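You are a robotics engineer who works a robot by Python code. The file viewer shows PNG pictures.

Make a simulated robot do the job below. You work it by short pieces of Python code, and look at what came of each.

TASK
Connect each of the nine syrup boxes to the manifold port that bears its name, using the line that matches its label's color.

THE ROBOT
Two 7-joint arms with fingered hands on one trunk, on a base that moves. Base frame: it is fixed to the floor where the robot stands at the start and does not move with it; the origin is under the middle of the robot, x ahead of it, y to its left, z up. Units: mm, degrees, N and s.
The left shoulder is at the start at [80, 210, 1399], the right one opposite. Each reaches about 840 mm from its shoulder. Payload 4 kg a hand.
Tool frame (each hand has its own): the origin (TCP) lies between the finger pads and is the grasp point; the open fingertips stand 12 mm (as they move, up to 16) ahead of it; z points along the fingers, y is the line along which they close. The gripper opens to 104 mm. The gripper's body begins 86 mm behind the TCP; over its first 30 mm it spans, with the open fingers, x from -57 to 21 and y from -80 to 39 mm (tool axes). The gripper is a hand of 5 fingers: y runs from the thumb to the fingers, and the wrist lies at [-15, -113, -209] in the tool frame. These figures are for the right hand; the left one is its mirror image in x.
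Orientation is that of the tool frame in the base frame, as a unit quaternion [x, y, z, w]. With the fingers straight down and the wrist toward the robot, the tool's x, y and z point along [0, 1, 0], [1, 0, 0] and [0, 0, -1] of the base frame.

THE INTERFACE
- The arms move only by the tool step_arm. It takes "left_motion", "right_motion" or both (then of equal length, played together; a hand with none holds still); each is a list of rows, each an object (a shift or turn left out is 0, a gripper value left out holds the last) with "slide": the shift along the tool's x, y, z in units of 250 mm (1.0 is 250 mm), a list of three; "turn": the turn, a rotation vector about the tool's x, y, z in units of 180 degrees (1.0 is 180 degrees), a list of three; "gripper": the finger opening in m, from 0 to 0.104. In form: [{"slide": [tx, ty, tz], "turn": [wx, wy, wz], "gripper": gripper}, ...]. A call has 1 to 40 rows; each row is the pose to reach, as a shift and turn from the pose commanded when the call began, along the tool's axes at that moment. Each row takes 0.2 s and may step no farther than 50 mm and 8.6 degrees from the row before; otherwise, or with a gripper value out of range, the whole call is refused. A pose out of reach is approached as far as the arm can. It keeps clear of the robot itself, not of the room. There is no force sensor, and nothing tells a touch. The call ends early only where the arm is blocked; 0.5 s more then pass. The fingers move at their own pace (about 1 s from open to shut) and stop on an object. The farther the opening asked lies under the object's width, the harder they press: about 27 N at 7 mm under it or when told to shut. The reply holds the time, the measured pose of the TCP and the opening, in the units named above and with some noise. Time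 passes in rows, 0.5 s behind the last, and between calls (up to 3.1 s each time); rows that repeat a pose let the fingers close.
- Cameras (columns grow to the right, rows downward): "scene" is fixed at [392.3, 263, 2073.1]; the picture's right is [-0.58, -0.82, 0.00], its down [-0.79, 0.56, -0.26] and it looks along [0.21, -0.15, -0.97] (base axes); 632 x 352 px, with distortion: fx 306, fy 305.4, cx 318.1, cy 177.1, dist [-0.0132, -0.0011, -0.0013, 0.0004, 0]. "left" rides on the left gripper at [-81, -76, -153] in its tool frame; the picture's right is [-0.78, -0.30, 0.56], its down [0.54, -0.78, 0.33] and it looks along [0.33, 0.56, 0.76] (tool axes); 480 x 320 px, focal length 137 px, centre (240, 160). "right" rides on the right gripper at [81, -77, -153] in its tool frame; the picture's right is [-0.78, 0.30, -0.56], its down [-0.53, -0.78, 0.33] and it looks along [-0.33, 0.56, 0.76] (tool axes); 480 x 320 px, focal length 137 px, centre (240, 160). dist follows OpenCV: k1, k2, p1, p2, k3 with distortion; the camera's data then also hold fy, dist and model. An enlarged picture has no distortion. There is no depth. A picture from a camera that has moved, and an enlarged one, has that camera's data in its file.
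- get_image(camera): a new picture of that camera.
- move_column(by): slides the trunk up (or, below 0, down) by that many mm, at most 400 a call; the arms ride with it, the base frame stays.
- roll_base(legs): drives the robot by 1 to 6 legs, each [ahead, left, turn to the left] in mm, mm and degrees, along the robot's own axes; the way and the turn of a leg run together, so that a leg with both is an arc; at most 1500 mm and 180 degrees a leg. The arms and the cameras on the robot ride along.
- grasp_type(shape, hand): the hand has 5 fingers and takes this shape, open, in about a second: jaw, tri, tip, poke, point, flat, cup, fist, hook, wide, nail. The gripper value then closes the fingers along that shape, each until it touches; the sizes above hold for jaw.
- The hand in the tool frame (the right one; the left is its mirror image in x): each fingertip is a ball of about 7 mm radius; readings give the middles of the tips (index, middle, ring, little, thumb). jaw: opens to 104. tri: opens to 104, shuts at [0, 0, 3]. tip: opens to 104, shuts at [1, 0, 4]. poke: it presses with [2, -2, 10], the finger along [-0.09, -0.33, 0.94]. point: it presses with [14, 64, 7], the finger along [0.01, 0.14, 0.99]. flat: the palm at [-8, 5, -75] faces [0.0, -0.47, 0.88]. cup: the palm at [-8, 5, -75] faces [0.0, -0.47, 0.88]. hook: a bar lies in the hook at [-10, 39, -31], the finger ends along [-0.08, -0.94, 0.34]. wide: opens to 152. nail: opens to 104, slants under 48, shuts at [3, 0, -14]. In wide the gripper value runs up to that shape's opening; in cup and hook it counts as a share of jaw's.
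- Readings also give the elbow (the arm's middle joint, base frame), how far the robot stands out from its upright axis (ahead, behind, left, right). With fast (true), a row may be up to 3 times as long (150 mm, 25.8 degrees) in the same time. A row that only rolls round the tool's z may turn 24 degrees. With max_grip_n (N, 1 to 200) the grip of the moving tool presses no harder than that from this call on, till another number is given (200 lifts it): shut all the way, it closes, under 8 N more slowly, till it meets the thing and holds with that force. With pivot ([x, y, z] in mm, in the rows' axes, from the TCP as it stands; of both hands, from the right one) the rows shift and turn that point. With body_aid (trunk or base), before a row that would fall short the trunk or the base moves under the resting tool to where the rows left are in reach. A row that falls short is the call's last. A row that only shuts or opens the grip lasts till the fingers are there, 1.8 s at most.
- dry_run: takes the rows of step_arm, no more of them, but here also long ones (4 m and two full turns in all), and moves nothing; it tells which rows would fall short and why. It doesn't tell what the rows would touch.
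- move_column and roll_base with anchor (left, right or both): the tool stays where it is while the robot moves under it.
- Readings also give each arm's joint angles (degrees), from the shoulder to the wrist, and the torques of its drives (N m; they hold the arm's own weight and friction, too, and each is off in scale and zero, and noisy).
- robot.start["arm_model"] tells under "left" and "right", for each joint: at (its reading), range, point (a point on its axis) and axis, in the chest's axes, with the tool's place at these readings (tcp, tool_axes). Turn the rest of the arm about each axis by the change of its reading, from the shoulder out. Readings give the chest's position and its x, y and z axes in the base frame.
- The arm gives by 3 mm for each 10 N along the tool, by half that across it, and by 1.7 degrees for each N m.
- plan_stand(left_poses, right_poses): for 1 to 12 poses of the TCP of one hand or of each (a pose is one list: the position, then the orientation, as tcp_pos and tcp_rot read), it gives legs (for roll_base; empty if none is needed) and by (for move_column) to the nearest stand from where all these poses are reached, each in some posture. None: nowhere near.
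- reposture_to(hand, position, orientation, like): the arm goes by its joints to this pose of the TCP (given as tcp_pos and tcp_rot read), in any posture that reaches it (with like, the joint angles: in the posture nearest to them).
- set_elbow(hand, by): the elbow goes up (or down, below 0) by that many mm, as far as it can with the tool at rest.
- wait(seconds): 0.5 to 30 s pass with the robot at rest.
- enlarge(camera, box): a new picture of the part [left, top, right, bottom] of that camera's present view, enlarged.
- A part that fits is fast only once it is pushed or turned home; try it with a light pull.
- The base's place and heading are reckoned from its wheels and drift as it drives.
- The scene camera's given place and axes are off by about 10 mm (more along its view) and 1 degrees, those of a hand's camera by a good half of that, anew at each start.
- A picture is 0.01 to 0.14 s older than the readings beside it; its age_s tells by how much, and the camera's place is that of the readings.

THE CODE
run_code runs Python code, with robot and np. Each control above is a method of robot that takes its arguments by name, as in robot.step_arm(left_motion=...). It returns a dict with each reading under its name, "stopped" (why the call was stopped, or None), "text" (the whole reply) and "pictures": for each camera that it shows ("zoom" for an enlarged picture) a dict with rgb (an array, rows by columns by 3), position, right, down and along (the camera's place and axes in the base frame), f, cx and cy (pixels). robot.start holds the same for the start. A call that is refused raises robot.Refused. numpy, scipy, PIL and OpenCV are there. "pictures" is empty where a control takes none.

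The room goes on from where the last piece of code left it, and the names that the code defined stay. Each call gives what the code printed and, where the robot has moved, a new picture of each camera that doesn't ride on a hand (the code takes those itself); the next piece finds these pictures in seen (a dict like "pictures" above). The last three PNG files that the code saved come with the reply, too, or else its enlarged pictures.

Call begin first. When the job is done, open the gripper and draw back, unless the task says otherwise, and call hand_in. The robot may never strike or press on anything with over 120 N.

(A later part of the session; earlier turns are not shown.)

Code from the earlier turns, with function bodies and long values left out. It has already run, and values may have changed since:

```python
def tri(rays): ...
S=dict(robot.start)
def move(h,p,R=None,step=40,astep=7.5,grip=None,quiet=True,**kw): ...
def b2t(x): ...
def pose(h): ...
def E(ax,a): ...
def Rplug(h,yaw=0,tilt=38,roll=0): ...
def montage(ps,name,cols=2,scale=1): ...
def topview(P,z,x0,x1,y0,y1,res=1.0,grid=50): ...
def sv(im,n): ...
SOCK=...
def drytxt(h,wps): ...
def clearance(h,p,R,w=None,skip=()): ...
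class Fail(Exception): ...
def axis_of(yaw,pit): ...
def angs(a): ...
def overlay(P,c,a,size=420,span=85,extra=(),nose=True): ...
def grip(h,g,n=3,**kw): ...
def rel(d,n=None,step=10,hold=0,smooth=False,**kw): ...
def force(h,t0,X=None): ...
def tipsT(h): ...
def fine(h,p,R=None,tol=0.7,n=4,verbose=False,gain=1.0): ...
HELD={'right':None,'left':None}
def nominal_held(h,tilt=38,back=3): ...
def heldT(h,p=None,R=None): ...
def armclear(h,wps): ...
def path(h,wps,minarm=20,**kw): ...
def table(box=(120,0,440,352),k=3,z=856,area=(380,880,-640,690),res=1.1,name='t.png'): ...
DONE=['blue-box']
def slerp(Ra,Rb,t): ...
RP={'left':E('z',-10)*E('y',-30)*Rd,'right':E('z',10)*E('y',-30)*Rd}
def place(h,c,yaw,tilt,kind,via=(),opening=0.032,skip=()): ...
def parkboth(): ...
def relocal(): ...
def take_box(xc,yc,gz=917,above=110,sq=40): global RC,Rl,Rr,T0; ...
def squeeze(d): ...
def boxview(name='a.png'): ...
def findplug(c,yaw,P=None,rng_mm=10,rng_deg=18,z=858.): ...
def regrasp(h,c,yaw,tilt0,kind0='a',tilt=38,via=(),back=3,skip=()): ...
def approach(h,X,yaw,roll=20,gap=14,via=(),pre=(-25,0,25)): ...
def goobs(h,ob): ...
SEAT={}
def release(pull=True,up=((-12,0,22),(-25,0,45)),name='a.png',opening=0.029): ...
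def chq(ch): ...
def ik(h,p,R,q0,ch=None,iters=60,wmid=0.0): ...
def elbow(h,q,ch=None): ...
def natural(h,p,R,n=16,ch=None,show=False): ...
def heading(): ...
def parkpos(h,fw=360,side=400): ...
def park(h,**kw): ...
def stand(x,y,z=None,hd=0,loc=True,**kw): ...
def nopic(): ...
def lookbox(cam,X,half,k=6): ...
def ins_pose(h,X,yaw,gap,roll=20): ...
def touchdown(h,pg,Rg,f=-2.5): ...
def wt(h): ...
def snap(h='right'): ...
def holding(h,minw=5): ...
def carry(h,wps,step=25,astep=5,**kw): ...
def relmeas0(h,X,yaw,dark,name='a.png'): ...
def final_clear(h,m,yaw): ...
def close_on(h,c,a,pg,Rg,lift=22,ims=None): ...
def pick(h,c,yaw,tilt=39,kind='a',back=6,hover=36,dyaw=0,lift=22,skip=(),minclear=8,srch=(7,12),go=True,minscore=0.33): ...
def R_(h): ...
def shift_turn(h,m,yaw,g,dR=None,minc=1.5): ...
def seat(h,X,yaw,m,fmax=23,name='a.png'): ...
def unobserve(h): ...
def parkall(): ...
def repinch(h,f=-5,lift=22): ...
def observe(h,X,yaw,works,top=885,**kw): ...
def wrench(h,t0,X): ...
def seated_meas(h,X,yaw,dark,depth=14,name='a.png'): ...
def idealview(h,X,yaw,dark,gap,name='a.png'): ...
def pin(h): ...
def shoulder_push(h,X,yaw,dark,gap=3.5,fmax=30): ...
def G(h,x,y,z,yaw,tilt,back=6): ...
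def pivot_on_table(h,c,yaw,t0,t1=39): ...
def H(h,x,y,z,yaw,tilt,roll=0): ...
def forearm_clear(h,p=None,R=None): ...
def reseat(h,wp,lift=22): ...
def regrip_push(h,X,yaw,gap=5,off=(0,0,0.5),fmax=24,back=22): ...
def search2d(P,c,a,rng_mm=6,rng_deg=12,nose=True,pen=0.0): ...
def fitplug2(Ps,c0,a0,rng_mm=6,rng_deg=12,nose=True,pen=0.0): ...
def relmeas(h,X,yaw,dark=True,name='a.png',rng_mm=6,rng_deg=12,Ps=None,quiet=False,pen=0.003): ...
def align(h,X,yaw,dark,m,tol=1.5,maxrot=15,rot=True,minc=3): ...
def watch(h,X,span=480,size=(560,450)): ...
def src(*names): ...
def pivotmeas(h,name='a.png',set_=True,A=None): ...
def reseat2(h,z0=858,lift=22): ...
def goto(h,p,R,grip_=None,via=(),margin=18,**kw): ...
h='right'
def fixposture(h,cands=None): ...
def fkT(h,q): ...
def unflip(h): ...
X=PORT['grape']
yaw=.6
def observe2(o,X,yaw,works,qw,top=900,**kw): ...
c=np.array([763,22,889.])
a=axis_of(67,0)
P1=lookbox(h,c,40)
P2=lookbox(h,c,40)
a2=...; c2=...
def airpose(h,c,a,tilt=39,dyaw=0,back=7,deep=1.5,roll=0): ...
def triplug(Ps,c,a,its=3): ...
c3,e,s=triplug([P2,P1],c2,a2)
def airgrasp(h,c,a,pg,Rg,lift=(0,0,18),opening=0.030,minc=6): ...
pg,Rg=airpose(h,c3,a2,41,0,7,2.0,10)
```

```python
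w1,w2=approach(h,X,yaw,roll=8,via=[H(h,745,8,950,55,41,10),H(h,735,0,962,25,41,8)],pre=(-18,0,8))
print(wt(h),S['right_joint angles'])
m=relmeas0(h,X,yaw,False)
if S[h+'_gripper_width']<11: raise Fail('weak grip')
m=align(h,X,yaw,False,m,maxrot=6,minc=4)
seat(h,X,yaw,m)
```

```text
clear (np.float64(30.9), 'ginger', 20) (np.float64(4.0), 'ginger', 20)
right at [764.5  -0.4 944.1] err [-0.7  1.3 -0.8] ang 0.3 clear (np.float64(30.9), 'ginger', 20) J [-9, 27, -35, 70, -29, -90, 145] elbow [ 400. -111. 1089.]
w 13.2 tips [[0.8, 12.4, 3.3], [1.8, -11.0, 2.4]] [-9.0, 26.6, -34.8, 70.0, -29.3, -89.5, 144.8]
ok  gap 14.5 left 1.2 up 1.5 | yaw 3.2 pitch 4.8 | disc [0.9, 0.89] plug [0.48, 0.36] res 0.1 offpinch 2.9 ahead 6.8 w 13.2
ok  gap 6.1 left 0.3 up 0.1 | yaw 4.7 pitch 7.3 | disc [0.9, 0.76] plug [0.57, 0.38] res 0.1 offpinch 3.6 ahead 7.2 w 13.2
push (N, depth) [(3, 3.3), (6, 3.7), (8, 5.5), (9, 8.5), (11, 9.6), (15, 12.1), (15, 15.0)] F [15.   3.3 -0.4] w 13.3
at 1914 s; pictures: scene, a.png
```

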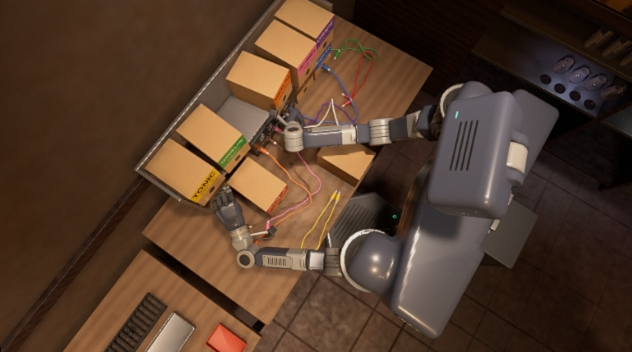

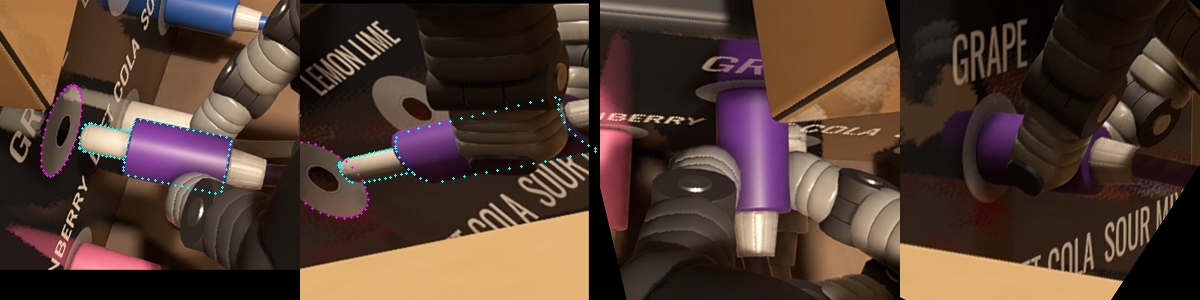

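```python
p0=pose(h)[0];rel({h:axis_of(yaw,0)*2.2},hold=1);print(force(h,SEAT['t0'],heldT(h)[0]),pose(h)[0]-p0)
release(up=((-15,0,15),(-35,0,35)))
```

```text
[18.   3.3 -1.3] [0.3 0.1 0.2]
pull [18.0, 2.5, -0.7, -6.0] moved -2.6
at 1928 s; pictures: scene, a.png
```

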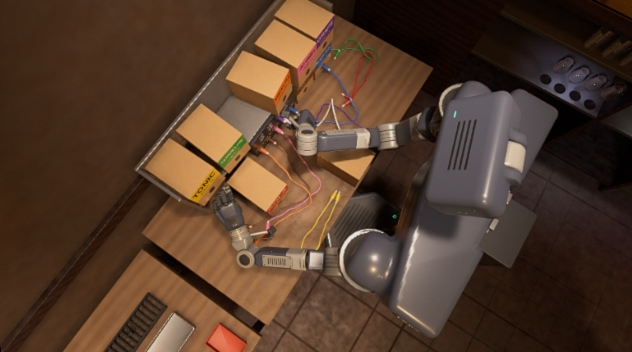

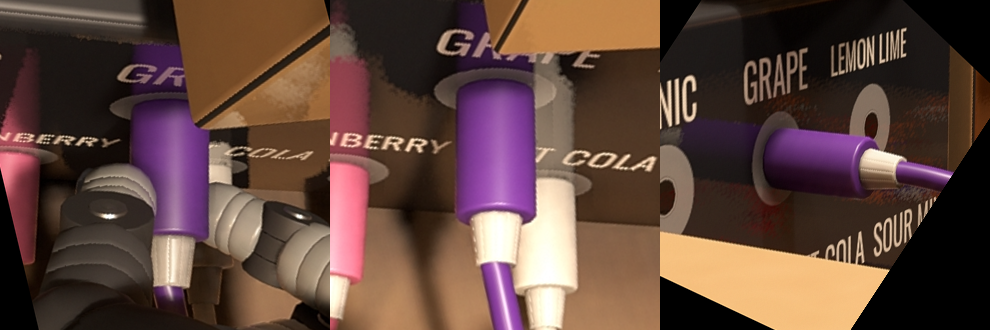

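```python
def done(k):
    DONE.append(k) if isinstance(DONE,list) else DONE.add(k)
    print(len(DONE),DONE)
done('purple-port')
rel({'right':[-30,0,40]},step=15);path(h,[H(h,680,-60,1130,10,39)],quiet=True)
goto(h,np.array([620,-380,1230.]),RP['right'])
rel({'left':[-50,20,110]},step=20);goto('left',np.array([620,450,1250.]),RP['left'])
P=table((160,20,480,300),3)
print(S['left_joint angles'],S['right_joint angles'])
```

```text
7 ['blue-box', 'blue-port', 'brown-port', 'pink-port', 'white-port', 'orange-port', 'purple-port']
[65.2, 30.1, -9.8, 125.7, 61.8, -97.4, -20.5] [69.7, 36.8, -5.9, 102.8, 67.3, -95.8, -38.2]
at 1947 s; pictures: scene, t.png
```

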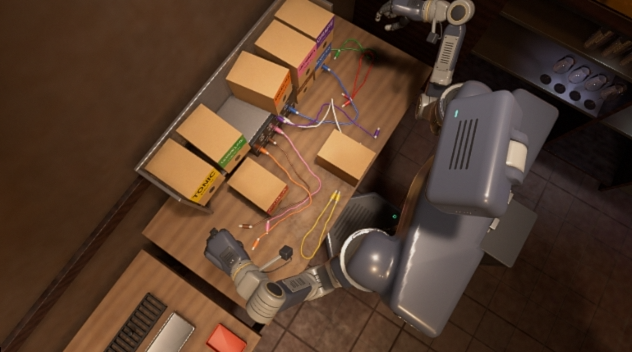

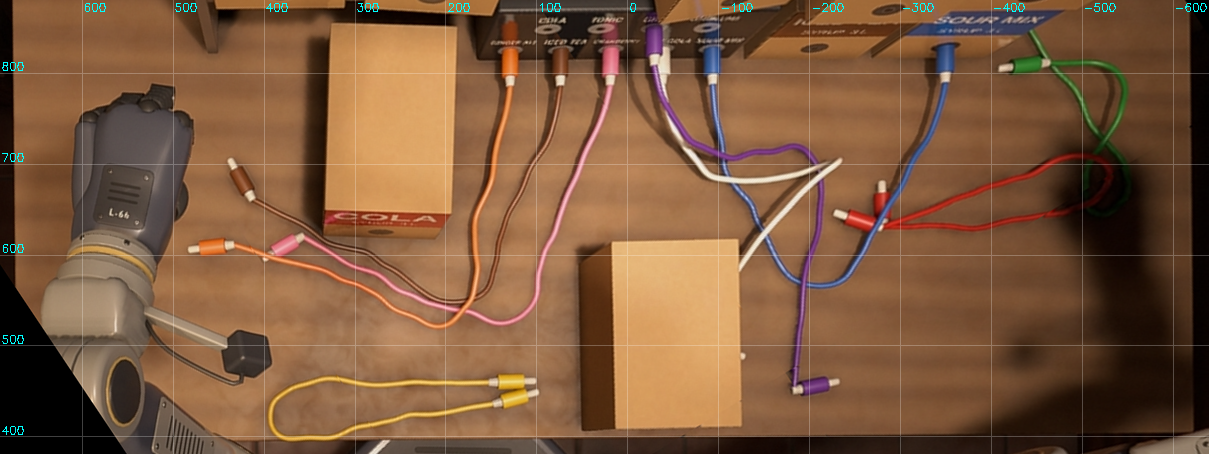

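```python
h='left';c,yw=findplug([457,-208],-82)
X,yaw=SOCK['grape'];HELD[h]=nominal_held(h,39,6)
pg,Rg=G(h,c[0],c[1],858,yw-6,39);print(clearance(h,pg,Rg,34,('table',)))
for r in(40,60,75): print(r,clearance(h,*ins_pose(h,X,yaw,-14,r),14))
w=ins_pose(h,X,yaw,-14,60)
for y in(-200,-280,-360):
    for x in(170,200):
        print(x,y,end=' ');natural(h,pg,Rg,ch=(x,y,1365,0),show=1,n=8);print('   ins ',end=' ');natural(h,*w,ch=(x,y,1365,0),show=1,n=8)
HELD[h]=None;nopic()
```

```text
found [ 455.4 -203.6  858. ] yaw -78.6 score 0.54
(np.float64(-5.2), 'diet', 18)
40 (np.float64(12.0), 'grape', 0)
60 (np.float64(11.9), 'grape', 0)
75 (np.float64(11.9), 'grape', 0)
170 -200     34 34 [-33. -32.  -4.  97.  -9. -14.  62.] [ 101.  104. 1120.]
   ins      9 9 [-21.  44. -23.  61.   6. -69. 163.] [ 431.  -54. 1136.]
200 -200     30 30 [-27. -36.  -9.  99. -15. -11.  64.] [ 106.  100. 1136.]
   ins      12 24 [  -5.   89. -123.   68.   65.  -41. -144.] [ 577.   -2. 1371.]
170 -280     24 24 [-54. -42.  15.  99.  -4.  -7.  70.] [ 117.  100. 1155.]
   ins      15 17 [ -9.  37. -26.  72.  10. -72. 155.] [ 412.  -87. 1115.]
200 -280     23 23 [-20. -43.   5. 100.  68. -18. -22.] [  71.    1. 1158.]
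   ins      15 15 [ -8.  32. -27.  79.   8. -75. 157.] [ 422.  -82. 1102.]
170 -360     29 33 [  7. -33.  16.  96.  69. -51. -39.] [  72. -178. 1123.]
   ins      32 35 [-10.  30.  -6.  79.   8. -76. 137.] [ 380. -171. 1096.]
200 -360     12 31 [ 26. -35.  12.  98.  66. -62. -49.] [ 110. -236. 1130.]
   ins      31 31 [ -6.  25. -13.  87.   9. -78. 141.] [ 389. -158. 1087.]
at 1949 s; pictures: n.png
```

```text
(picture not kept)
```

```python
for t in(39,36,33):
    print(t,[(dy,float(clearance(h,*G(h,c[0],c[1],858,yw+dy,t,5),34,('table',))[0])) for dy in(-6,0,4,8,12)])
A=lookbox('scene',[470,-200,858],53);sv(topview(A,856,400,600,-300,-100,.4,50),'a.png')
```

```text
39 [(-6, -4.9), (0, 6.2), (4, 13.3), (8, 17.5), (12, 20.8)]
36 [(-6, -2.4), (0, 10.3), (4, 17.0), (8, 21.2), (12, 24.4)]
33 [(-6, 1.5), (0, 14.7), (4, 21.0), (8, 25.2), (12, 28.3)]
at 1951 s; pictures: a.png
```

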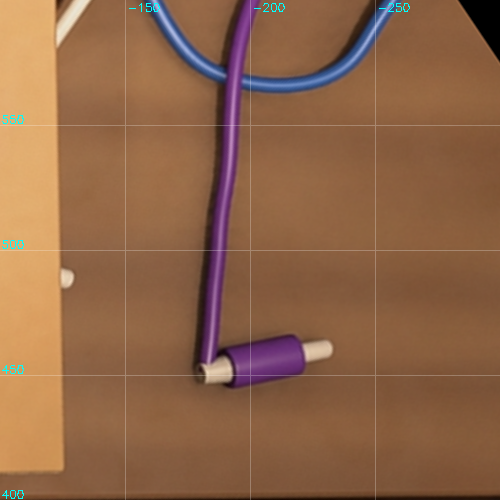

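```python
stand(178,-320,1365,0)
pg,Rg=G(h,c[0],c[1],858,yw+2,38,5)
wp=(pg+[60,-10,190],Rplug(h,yw+10,45))
goto(h,*wp,grip_=0.03,via=[H(h,620,-60,1200,-40,50)])
print(S['left_joint angles'],natural(h,pg,Rg),drytxt(h,[(pg+[0,0,36],Rg),(pg,Rg)])[:200])
pick(h,c,yw,tilt=38,dyaw=2,back=5)
```

```text
drift [-3.79, 3.02, 0.02] n 360 med 0.30
chest [ 177.9 -330.5 1363.1] heading -1.5
[22.3, -40.0, -3.1, 134.8, 39.1, -54.4, 6.3] [-23.5 -44.9  11.5 100.6  69.4 -13.  -15.7] every row is in reach
plug [ 456.9 -203.5  860. ] yaw -77.7 score 0.52
touch F -4.9 err [-1.   1.  -1.1] w 16.5 w 15.2 tips [[-0.9, 12.7, 3.5], [-1.2, -13.4, 1.6]]
at 1977 s; pictures: scene, a.png
```

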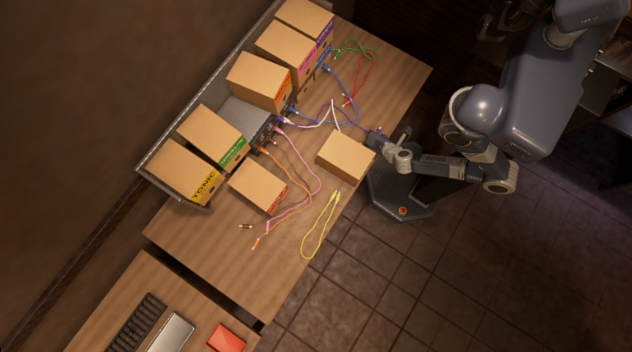

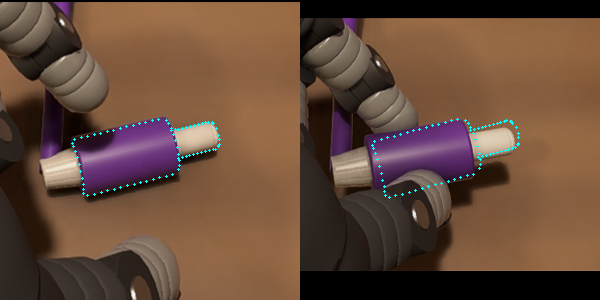

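```python
X,yaw=SOCK['grape']
via=[H(h,520,-320,910,-60,42),H(h,600,-380,950,-38,48,15),H(h,690,-345,1025,-10,45,45)]
w1=ins_pose(h,X,yaw,14,55);w2=ins_pose(h,X,yaw,-14,55)
print(drytxt(h,via+[w1])[:200]);q=natural(h,*w2);print(q.round())
observe2('right',X,yaw,[w1,w2],q,top=920,camok=lambda c:c[1]<-480 and c[0]>600,minang=35,n=8000,dist=(200,380))
print(armclear(h,via+[w1]),wt(h));sv(watch('right',X,200,(500,400)),'a.png')
```

```text
left hand would fall short: row 4 (row 4: joint 1 at its end (1 is at the shoulder); short by 26.0 mm and 4.0 degrees; another posture of the arm reaches the last pose; with body_aid the robot looks f
[-11.  32. -12.  80.   4. -79. 143.]
right at [ 848.7 -509.2 1005.2] err [ 0.2 -0.5  2.1] ang 0.3 clear (np.float64(68.7), 'table', 1) J [20, 41, -29, 61, 38, -52, -16] elbow [ 418. -614. 1125.]
observer camera [ 730. -482. 1150.]
(78, 123) w 15.1 tips [[-0.9, 12.7, 3.5], [-2.0, -13.6, 2.4]]
at 1980 s; pictures: scene, a.png
```

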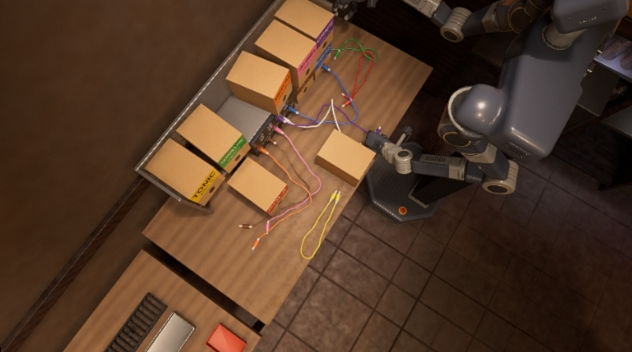

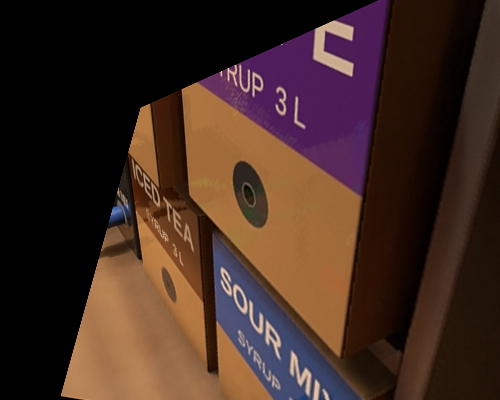

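```python
print(S['left_joint angles'],b2t(S['left_elbow']))
for via in ([H(h,520,-320,910,-60,42),H(h,600,-380,950,-38,48,15)],
            [H(h,520,-320,910,-60,42),H(h,600,-380,950,-20,42,0),H(h,700,-345,1000,0,42,20)],
            [H(h,520,-320,910,-60,42),H(h,620,-380,950,-60,45,30),H(h,700,-345,1000,-30,45,55)],
            [H(h,520,-320,910,-40,39),H(h,560,-380,930,0,39,0),H(h,700,-345,1000,0,39,10)],
            [H(h,520,-320,920,-70,45),H(h,660,-380,960,-70,50,10),H(h,730,-345,1020,-30,45,40)],
            [H(h,520,-330,910,-70,40,20),H(h,560,-400,950,-40,40,55),H(h,680,-360,1000,-10,40,60)]):
    print(drytxt(h,via+[w1,(w1[0]+[12,0,0],w1[1])])[:150])
nopic()
```

```text
[10.6, -43.1, 6.0, 104.8, 66.3, -35.9, -33.0] [  45.3 -157.  1157.9]
left hand would fall short: row 3, 4 (row 3: joint 1 at its end (1 is at the shoulder); short by 26.0 mm and 7.0 degrees; another posture of the arm r
left hand would fall short: row 2 (row 2: the arm would meet the robot's body; short by 85.0 mm and 32.0 degrees; another posture of the arm reaches t
every row is in reach
left hand would fall short: row 2 (row 2: the arm would meet the robot's body; short by 66.0 mm and 36.0 degrees; another posture of the arm reaches t
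every row is in reach
every row is in reach
at 1980 s; pictures: scene, n.png
```

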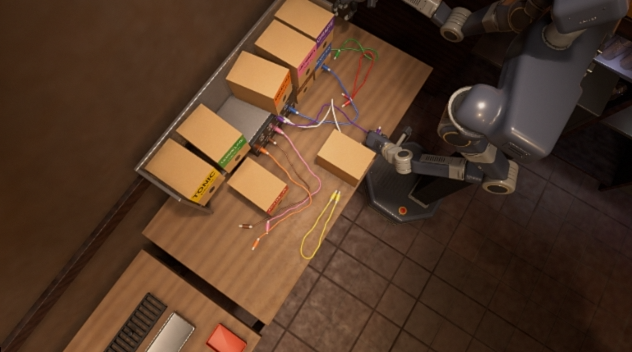

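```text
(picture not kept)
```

```python
via=[H(h,520,-320,910,-60,42),H(h,620,-380,950,-60,45,30),H(h,700,-345,1000,-30,45,55)]
t0_=S['clock']
w1,w2=approach(h,X,yaw,roll=55,via=via,pre=(-20,0,0))
print(wt(h),S['left_joint angles'])
m=relmeas0(h,X,yaw,True)
if S[h+'_gripper_width']<11: raise Fail('weak grip')
if m['ok'] and np.hypot(m['pitch'],m['dyaw'])<16:
    m=align(h,X,yaw,True,m,maxrot=8,minc=4)
    seat(h,X,yaw,m)
```

```text
clear (np.float64(38.9), 'grape', 0) (np.float64(10.9), 'grape', 0)
left at [ 761.7 -324.8 1040.9] err [0.1 0.4 0.5] ang 0.3 clear (np.float64(38.9), 'grape', 0) J [-7, 27, -18, 87, 4, -82, 146] elbow [ 382. -130. 1089.]
w 15.1 tips [[-0.9, 12.7, 3.5], [-1.0, -13.3, 2.1]] [-7.0, 27.1, -18.0, 87.3, 3.8, -81.5, 146.1]
ok  gap 16.7 left -1.6 up 0.5 | yaw -2.7 pitch 2.1 | disc [0.91, 0.91] plug [0.47, 0.42] res 0.1 offpinch 1.8 ahead 3.4 w 15.1
ok  gap 5.7 left 1.4 up 0.8 | yaw -2.3 pitch 2.8 | disc [0.93, 0.88] plug [0.42, 0.43] res 0.0 offpinch 1.8 ahead 4.9 w 15.1
ok  gap 7.4 left -1.7 up -0.4 | yaw -0.6 pitch -0.7 | disc [0.93, 0.9] plug [0.41, 0.42] res 0.1 offpinch 0.6 ahead 5.6 w 15.1
ok  gap 6.1 left 0.5 up -0.2 | yaw -0.8 pitch -0.9 | disc [0.94, 0.87] plug [0.39, 0.42] res 0.2 offpinch 1.4 ahead 4.1 w 15.1
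push (N, depth) [(4, 3.1), (1, 6.3), (5, 8.6), (9, 9.9), (13, 11.3), (10, 14.9), (16, 15.3)] F [16.1  0.2 -1.3] w 12.4
at 1998 s; pictures: scene, a.png
```

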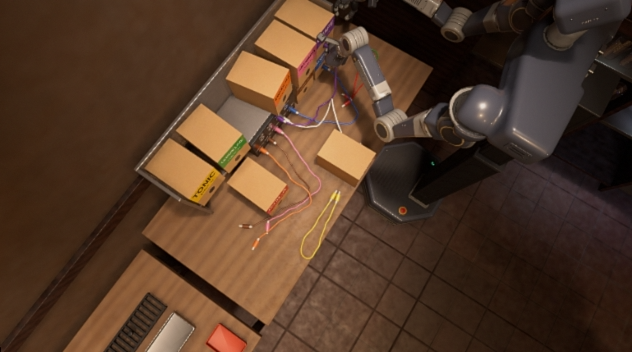

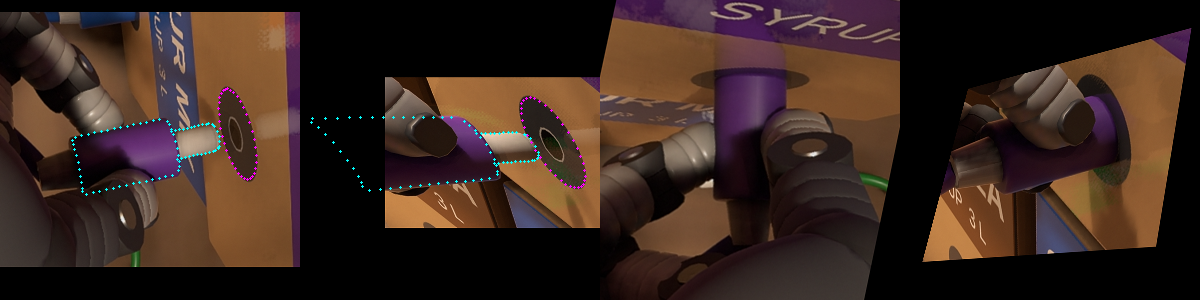

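```python
def letgo(d=(24,45),**kw):
    hh=SEAT['h'];v=E('z',-SEAT['yaw']).apply(-pose(hh)[1].apply([0,0,1]));release(up=[v*x for x in d],**kw)
letgo()
```

```text
pull [16.1, 2.9, -1.4, -5.1] moved -3.5
at 2005 s; pictures: scene, a.png
```

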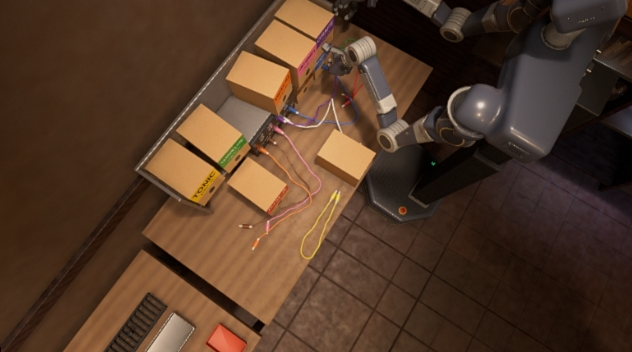

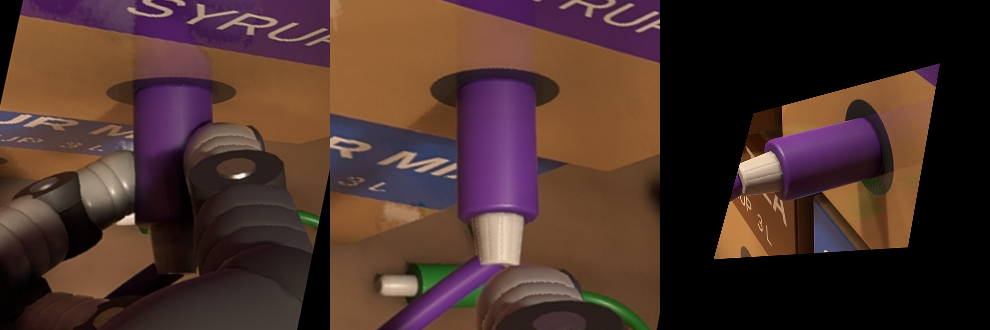

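```python
done('purple-box')
rel({'left':[-40,40,60]},step=20);goto('left',np.array([600,60,1260.]),RP['left'])
rel({'right':[-100,-40,110]},step=20);goto('right',np.array([560,-720,1230.]),RP['right'])
P=table((200,10,480,300),3,area=(380,980,-640,690))
print(S['left_joint angles'],S['right_joint angles'])
sv(watch('right',[720,-300,900],700,(900,600)),'a.png')
```

```text
8 ['blue-box', 'blue-port', 'brown-port', 'pink-port', 'white-port', 'orange-port', 'purple-port', 'purple-box']
[65.8, 35.6, -6.7, 119.1, 63.2, -99.1, -22.5] [66.4, 27.4, -4.6, 121.8, 65.7, -100.4, -29.5]
at 2015 s; pictures: scene, t.png, a.png
```

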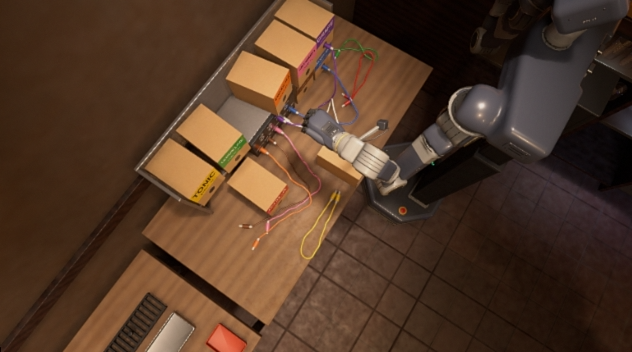

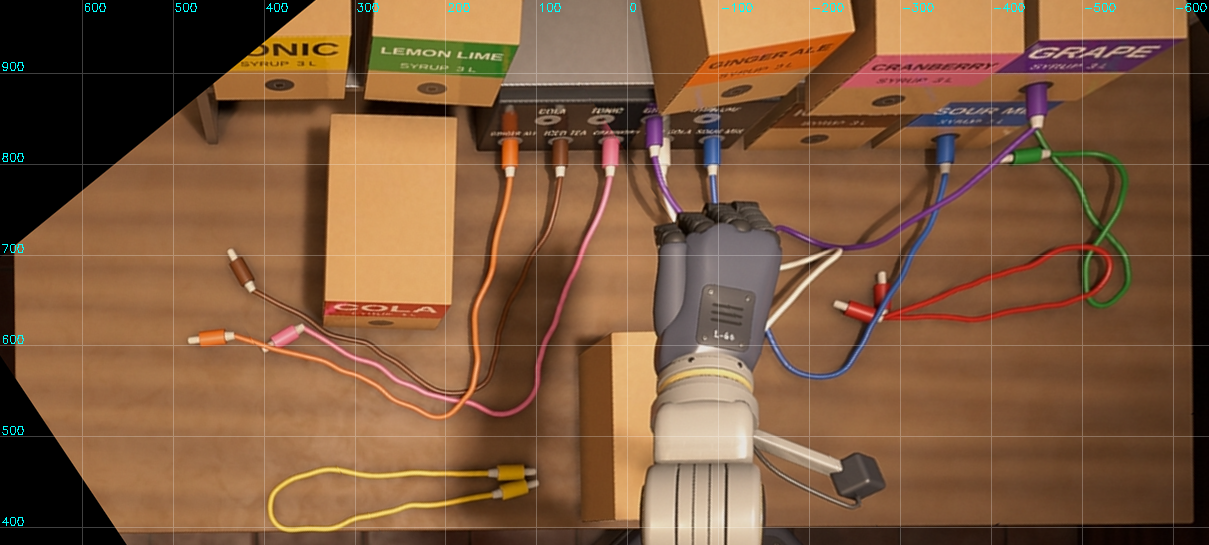

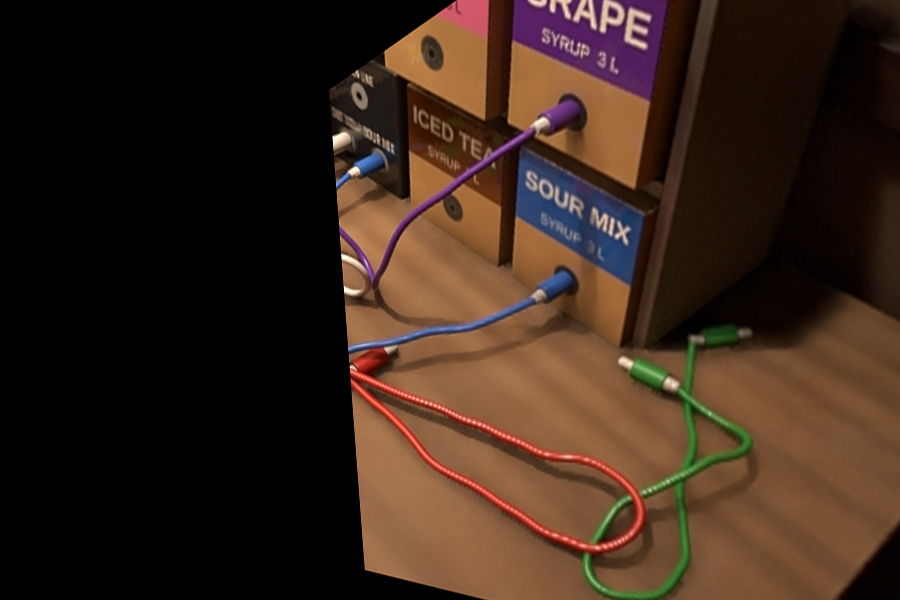

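```python
h='right'
co,yo=findplug([607,458],92);cb,yb=findplug([683,425],30);cp,yp=findplug([608,378],120)
A_=G(h,co[0],co[1],858,yo,39);B_=G(h,735,545,858,80,39);C_=G(h,cb[0],cb[1],858,yb,39);D_=G(h,cp[0],cp[1],858,yp,39)
print([clearance(h,*w,34,('table',)) for w in(A_,B_,C_,D_)])
for ch in((170,320,1385,25),(180,380,1385,20),(150,450,1385,10),(180,380,1385,35)):
    print(ch)
    for w in(A_,B_,C_,D_): natural(h,*w,ch=ch,show=1,n=8)
nopic()
```

```text
found [608.6 456.  858. ] yaw 96.8 score 0.50
found [680.8 424.1 858. ] yaw 29.3 score 0.54
found [609.1 377.  858. ] yaw 120.8 score 0.39
[(np.float64(-1.2), 'cola', 16), (np.float64(29.6), 'cola', 19), (np.float64(12.7), 'cola', 15), (np.float64(-39.0), 'cola', 17)]
(170, 320, 1385, 25)
    35 57 [ 10.  -9. -16.  80.  27. -24.  17.] [ 266.  139. 1092.]
    29 50 [-23.  19.   7.  52. -29. -22.  85.] [ 381.  222. 1095.]
    16 16 [ -9.  13. -35.  61. -46. -77. 156.] [ 378.  181. 1089.]
    35 55 [ 14.  -2.   5.  75.  55. -60. -35.] [ 299.  157. 1086.]
(180, 380, 1385, 20)
    35 53 [-19. -13.  11.  83.  40. -25.   6.] [ 257.  158. 1096.]
    35 57 [  2.  14. -27.  59. -19. -23.  85.] [ 383.  218. 1090.]
    22 22 [-10.   4. -27.  69. -52. -70. 150.] [ 334.  203. 1085.]
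    35 48 [ -7.  -2.  30.  74.  56. -67. -41.] [ 297.  205. 1086.]
(150, 450, 1385, 10)
    35 62 [ -1.  -4.   3.  76.  50. -39. -15.] [ 225.  249. 1087.]
    35 49 [ 16.  26. -57.  51.  -1. -18.  83.] [ 383.  227. 1111.]
    31 31 [ -1.   6. -33.  68. -52. -59. 141.] [ 280.  248. 1085.]
    35 49 [ 55.  15. -46.  61.  67. -66. -42.] [ 299.  201. 1092.]
(180, 380, 1385, 35)
    35 42 [-15. -24.  19.  89.  48. -20.   4.] [ 271.  148. 1119.]
    35 68 [ 25.   2. -26.  71. -12. -22.  70.] [ 361.  242. 1085.]
    24 24 [  9.  -8. -26.  79. -59. -66. 148.] [ 315.  218. 1090.]
    29 41 [ 30.  -8.  18.  79.  57. -74. -47.] [ 305.  252. 1090.]
at 2015 s; pictures: n.png
```

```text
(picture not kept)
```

```python
print([(dy,float(clearance(h,*G(h,co[0],co[1],858,yo+dy,39),34,('table',))[0])) for dy in(0,-5,-10,-14)])
park('right',fw=400,side=340);park('left',fw=360,side=380)
stand(165,420,1385,15)
co,yo=findplug(co,yo)
pg,Rg=G(h,co[0],co[1],858,yo-12,39)
goto(h,pg+[-20,0,190],Rg,grip_=0.034)
print(S['right_joint angles'],natural(h,pg,Rg))
pick(h,co,yo,dyaw=-12)
```

```text
[(0, -1.2), (-5, 3.7), (-10, 9.7), (-14, 15.0)]
drift [2.87, -7.32, 0.04] n 223 med 0.30
chest [ 163.4  423.  1384.5] heading 15.4
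found [608.8 455.9 858. ] yaw 96.8 score 0.49
[40.8, -20.6, -38.3, 121.8, 11.7, -59.1, 22.3] [  0.8 -12.9  -5.   82.9  30.5 -22.6  14.4]
plug [609.6 451.6 860. ] yaw 99.2 score 0.43
touch F -5.6 err [0.7 0.1 0. ] w 16.5 w 12.1 tips [[3.2, 10.6, 3.5], [-0.5, -10.8, 2.6]]
at 2039 s; pictures: scene, a.png
```

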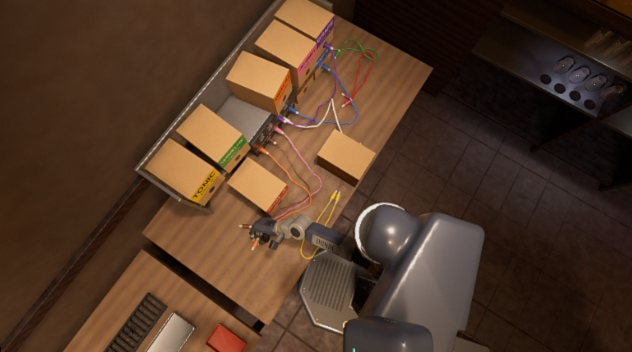

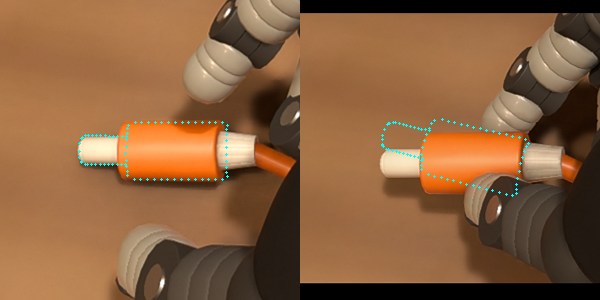

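```python
wps=[H(h,600,420,1030,85,50),H(h,640,300,1220,70,75),H(h,700,220,1360,65,100),H(h,725,390,1320,80,95),H(h,725,520,1190,85,72),H(h,725,560,1050,82,50),H(h,725,555,920,80,39)]
print(drytxt(h,wps)[:250],armclear(h,wps))
carry(h,wps[:5],step=20,astep=5)
P=table((160,60,440,320),3,area=(380,980,-400,690))
```

```text
every row is in reach (330, 87)
Traceback (most recent call last):
  File "code213", line 3, in <module>
    carry(h,wps[:5],step=20,astep=5)
    ~~~~~^^^^^^^^^^^^^^^^^^^^^^^^^^^
  File "code89", line 9, in carry
    path(h,[wp],step=step,astep=astep,quiet=True,**kw);ws.append(holding(h))
    ~~~~^^^^^^^^^^^^^^^^^^^^^^^^^^^^^^^^^^^^^^^^^^^^^^
  File "code44", line 13, in path
    return _path(h,wps,**kw)
  File "code20", line 32, in path
    if cl[0]<minclear: raise Fail('clearance %s'%(cl,))
                       ^^^^^^^^^^^^^^^^^^^^^^^^^^^^^^^^
Fail: clearance (np.float64(-0.6), 'cola', 14)
at 2039 s; pictures: scene
```

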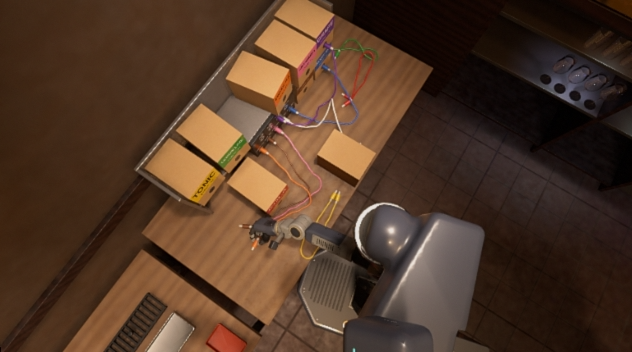

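```python
wps=[H(h,575,450,960,80,39),H(h,580,420,1070,80,45)]+wps[1:]
carry(h,wps[:6],step=20,astep=5)
P=table((160,60,440,320),3,area=(380,980,-400,690))
```

```text
carried, w [11.3, 12.3, 13.1, 13.5, 13.3, 12.0] J [19, 14, -23, 103, 41, -47, 47]
at 2052 s; pictures: scene, t.png
```

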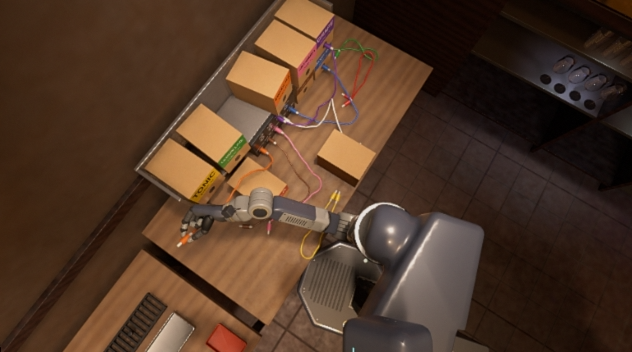

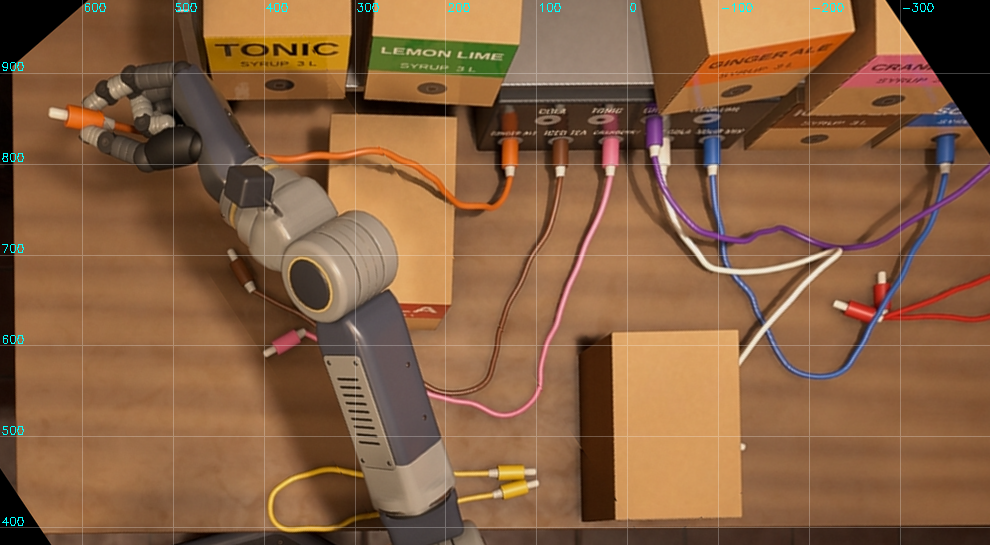

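```python
carry(h,[H(h,722,555,1050,78,48),H(h,722,545,930,75,39)],step=15,astep=5)
pg,Rg=G(h,725,543,858,75,39);print(clearance(h,pg,Rg,32,('table',)))
print(touchdown(h,pg,Rg,-2),wt(h));grip(h,0.03,5);rel({h:[0,0,40]},step=10);HELD[h]=None
path(h,[H(h,640,520,1090,50,39)],quiet=True)
P=table((160,60,440,320),3,area=(380,980,-400,690))
```

```text
carried, w [12.1, 12.1] J [1, 12, -26, 74, -14, -37, 78]
(np.float64(45.5), 'cola', 19)
(np.float64(-2.8358970594432353), array([0.7, 0. , 0.9])) w 12.1 tips [[1.3, 10.9, 3.0], [1.3, -10.9, 1.7]]
at 2068 s; pictures: scene, t.png
```

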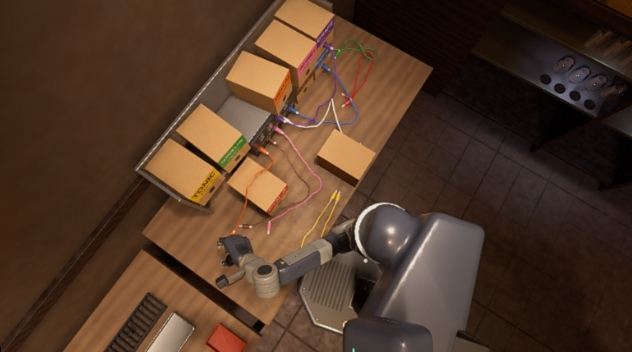

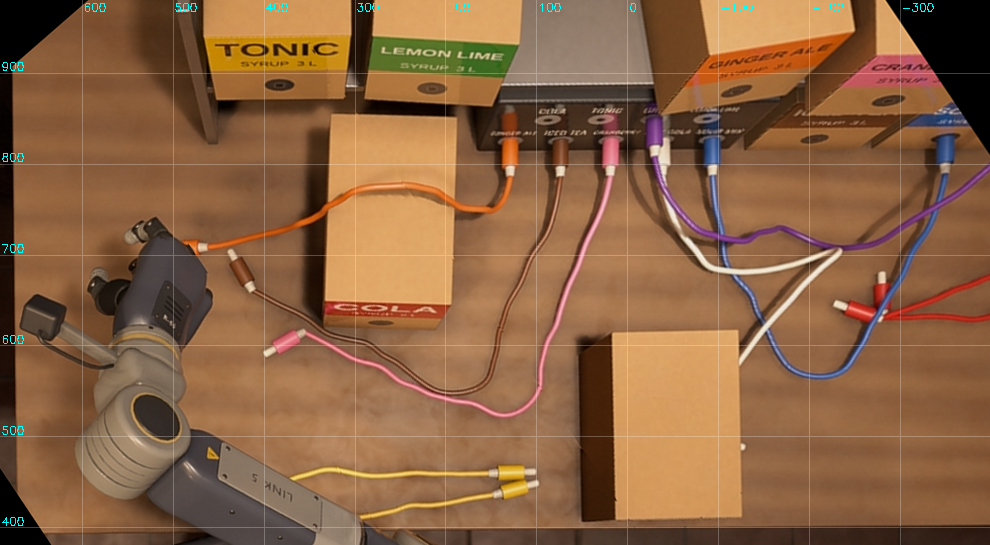

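```python
cb,yb=findplug(cb,yb)
pg,Rg=G(h,cb[0],cb[1],858,yb,39)
goto(h,pg+[-20,25,150],Rg,grip_=0.034)
print(S['right_joint angles'],natural(h,pg,Rg))
pick(h,cb,yb,back=7)
```

```text
found [680.6 424.3 858. ] yaw 29.3 score 0.54
[-9.7, 4.9, -29.2, 97.7, -47.1, -86.3, 125.1] [ -7.9   3.  -24.5  70.2 -53.8 -62.5 143.9]
plug [682.  420.5 860. ] yaw 29.1 score 0.49
touch F -5.3 err [ 0.8  0.7 -0.2] w 19.9 w 16.3 tips [[0.5, 10.3, 3.4], [0.6, -14.0, 1.8]]
at 2081 s; pictures: scene, a.png
```

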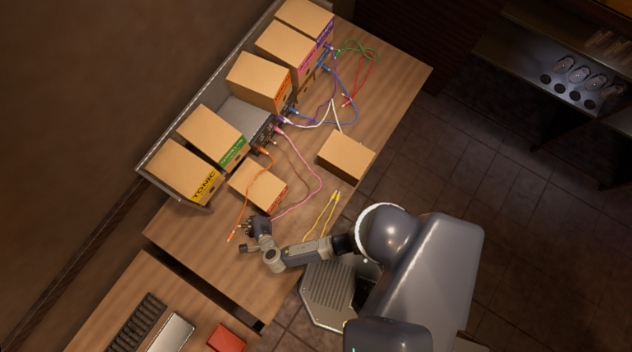

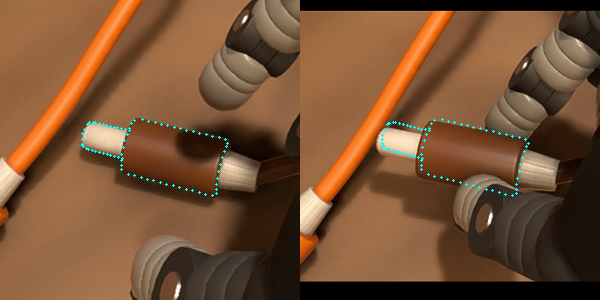

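```python
wps=[H(h,655,415,905,29,39),H(h,610,400,1040,35,52),H(h,620,260,1200,45,85),H(h,690,90,1320,45,112),H(h,705,0,1320,40,115)]
print(drytxt(h,wps)[:250],armclear(h,wps))
carry(h,wps,step=22,astep=5)
stand(200,-50,1375,0,anchor='right',loc=False);print(pose(h)[0],wt(h),S['right_joint angles'])
P=table((160,20,480,300),3)
```

```text
every row is in reach (283, 151)
carried, w [16.3, 15.5, 16.1, 16.1, 16.1] J [-56, -48, 91, 94, 5, 23, 153]
chest [ 188.8  259.1 1374.4] heading 9.6
[ 703.8    0.9 1319.9] w 16.8 tips [[2.6, 10.0, 2.6], [1.6, -15.9, 1.9]] [-46.5, -25.0, 66.6, 120.7, -4.5, 1.1, 134.5]
at 2098 s; pictures: scene, t.png
```

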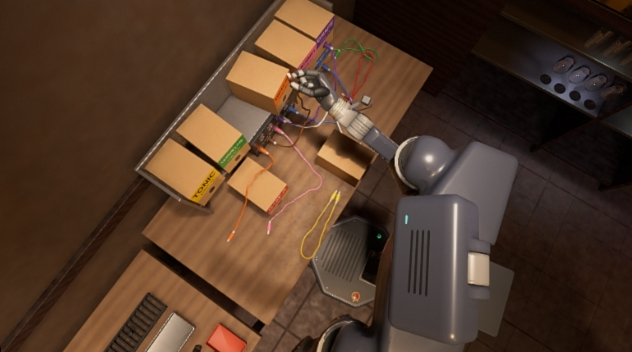

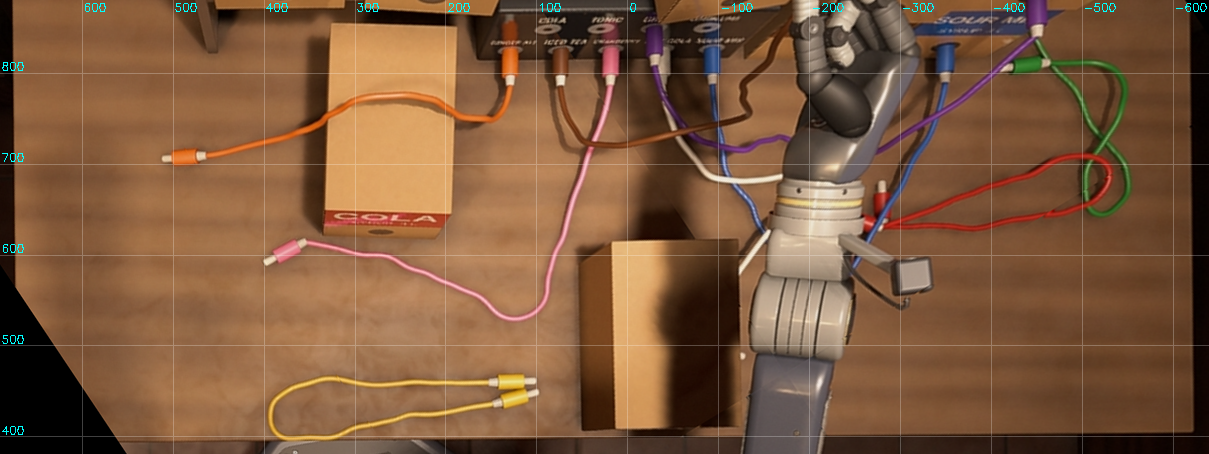

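```python
X,yaw=SOCK['tea'];w1=ins_pose(h,X,yaw,14,0);w2=ins_pose(h,X,yaw,-14,0)
for r in(-15,0,15): print(r,clearance(h,*ins_pose(h,X,yaw,-14,r),14))
for y in(100,40,-20): natural(h,*w2,ch=(200,y,1375,0),show=1,n=8)
wp=H(h,690,-10,1210,40,85);print(drytxt(h,[wp])[:200])
carry(h,[wp],step=20,astep=5)
stand(200,90,None,0);print(pose(h)[0],wt(h),S['right_joint angles'])
pivotmeas(h,set_=False)
P=table((160,20,480,300),3)
```

```text
-15 (np.float64(1.0), 'diet', 19)
0 (np.float64(11.7), 'cran', 20)
15 (np.float64(9.4), 'cran', 20)
    18 35 [ 18.  21. -36.  59. -41. -60. 137.] [ 361. -151. 1089.]
    16 31 [  3.  22. -27.  57. -44. -66. 141.] [ 372. -185. 1090.]
    14 23 [ -5.  26. -31.  51. -40. -72. 149.] [ 396. -231. 1099.]
every row is in reach
carried, w [16.5] J [-48, -48, 61, 122, -3, -10, 130]
drift [0.41, -3.55, -0.29] n 232 med 0.28
chest [ 199.9   90.5 1375.2] heading 0.0
[ 649.7 -256.2 1208.6] w 16.8 tips [[2.0, 9.7, 2.2], [3.2, -14.8, 3.3]] [-47.8, -48.1, 61.3, 122.3, -2.9, -9.8, 130.6]
pivot (nose up) 53.6 coarse 45.0 ahead 8.2 off 7.3 len 40.9 score 0.47 [np.float64(0.23), np.float64(0.22), np.float64(0.22), np.float64(0.18), np.float64(0.18), np.float64(0.23), np.float64(0.25), np.float64(0.34), np.float64(0.35), np.float64(0.46), np.float64(0.47)]
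at 2112 s; pictures: scene, a.png, t.png
```

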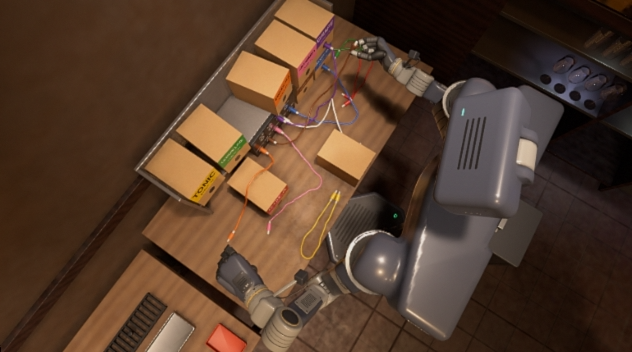

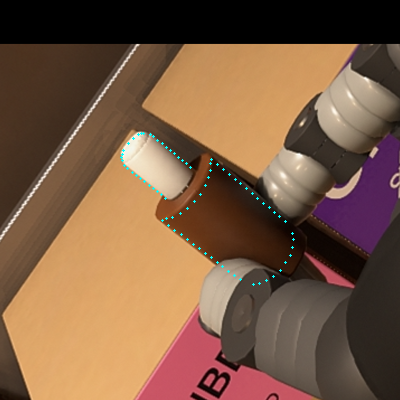

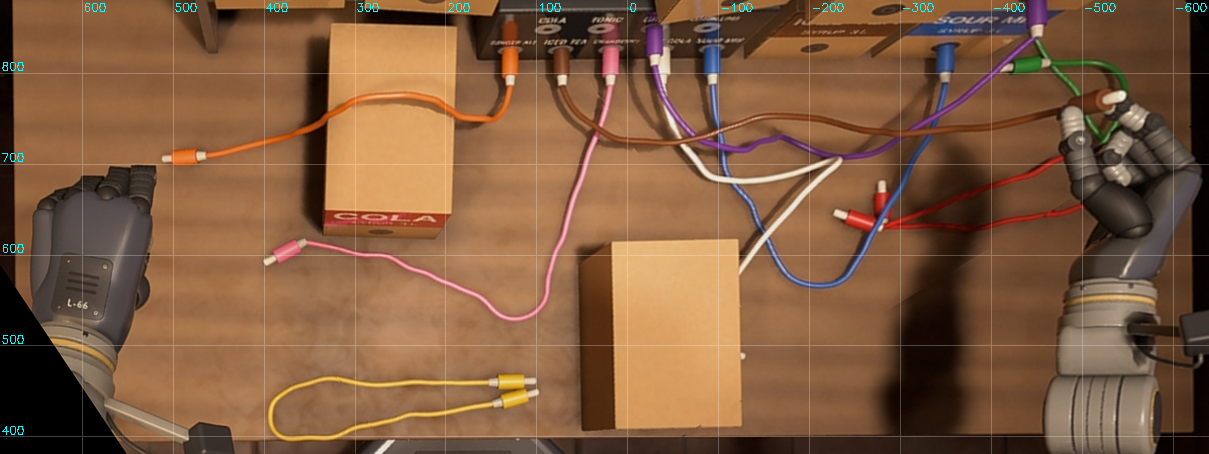

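```python
for hd in(-22,-10):
    pg,Rg=G(h,550,-325,858,hd,39);a=axis_of(hd,0)
    wps=[H(h,570,-290,1080,10,55),(pg-a*50+[0,0,60],Rg),(pg-a*35+[0,0,20],Rg),(pg,Rg)]
    print(clearance(h,pg-a*50,Rg,30,('table',)),drytxt(h,wps)[:200]);natural(h,pg,Rg,show=2)
    print(drytxt(h,wps+[H(h,640,-280,930,0,39),H(h,720,-200,930,0,39),w1])[:200])
nopic()
```

```text
(np.float64(19.3), 'diet', 19) every row is in reach
    30 30 [  6. -18.   5.  89. -54. -56. 142.] [ 167. -108. 1095.]
    29 29 [ -0. -18.   9.  89. -53. -57. 143.] [ 166. -117. 1096.]
every row is in reach
(np.float64(56.4), 'diet', 19) every row is in reach
    31 43 [ 12. -22.   8.  91. -51. -39. 129.] [ 149.  -91. 1104.]
    17 44 [ 40. -22.  -8.  91. -52. -30. 117.] [ 175.  -38. 1105.]
every row is in reach
at 2113 s; pictures: scene, n.png
```

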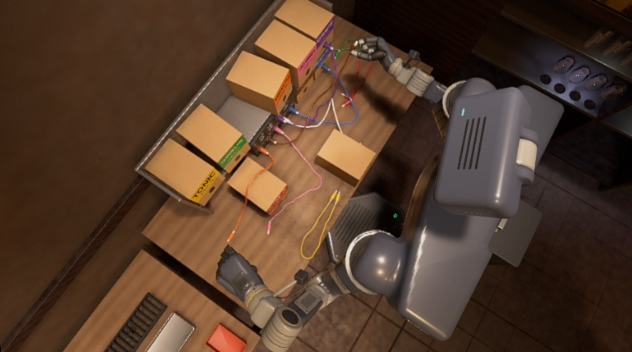

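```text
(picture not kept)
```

```python
pg,Rg=G(h,550,-322,858,-20,39);a=axis_of(-20,0)
carry(h,[H(h,570,-280,1080,10,55),(pg-a*50+[0,0,60],Rg),(pg-a*40+[0,0,24],Rg)],step=18,astep=5)
carry(h,[(pg+[0,0,9],Rg)],step=6,astep=5,skip=('table',))
print(touchdown(h,pg,Rg,-3),wt(h),tipsT(h)[[0,4],2])
pivotmeas(h,set_=False)
A=lookbox(h,pg,100,2);sv(topview(A,858,420,700,-450,-150,.5,50),'t.png')
```

```text
carried, w [15.1, 15.1, 15.3] J [-11, -29, 13, 99, -49, -61, 146]
carried, w [16.0] J [-11, -20, 16, 91, -50, -59, 143]
(np.float64(-3.834183869183284), array([-1.1, -1.9, -3. ])) w 11.2 tips [[0.9, 7.7, 2.4], [6.6, -12.3, 1.4]] [858.3 862.5]
pivot (nose up) 33.9 coarse 37.5 ahead 12.0 off 6.3 len 35.9 score 0.37 [np.float64(0.22), np.float64(0.22), np.float64(0.2), np.float64(0.21), np.float64(0.25), np.float64(0.2), np.float64(0.2), np.float64(0.37), np.float64(0.36), np.float64(0.37), np.float64(0.36)]
at 2136 s; pictures: scene, a.png, t.png
```

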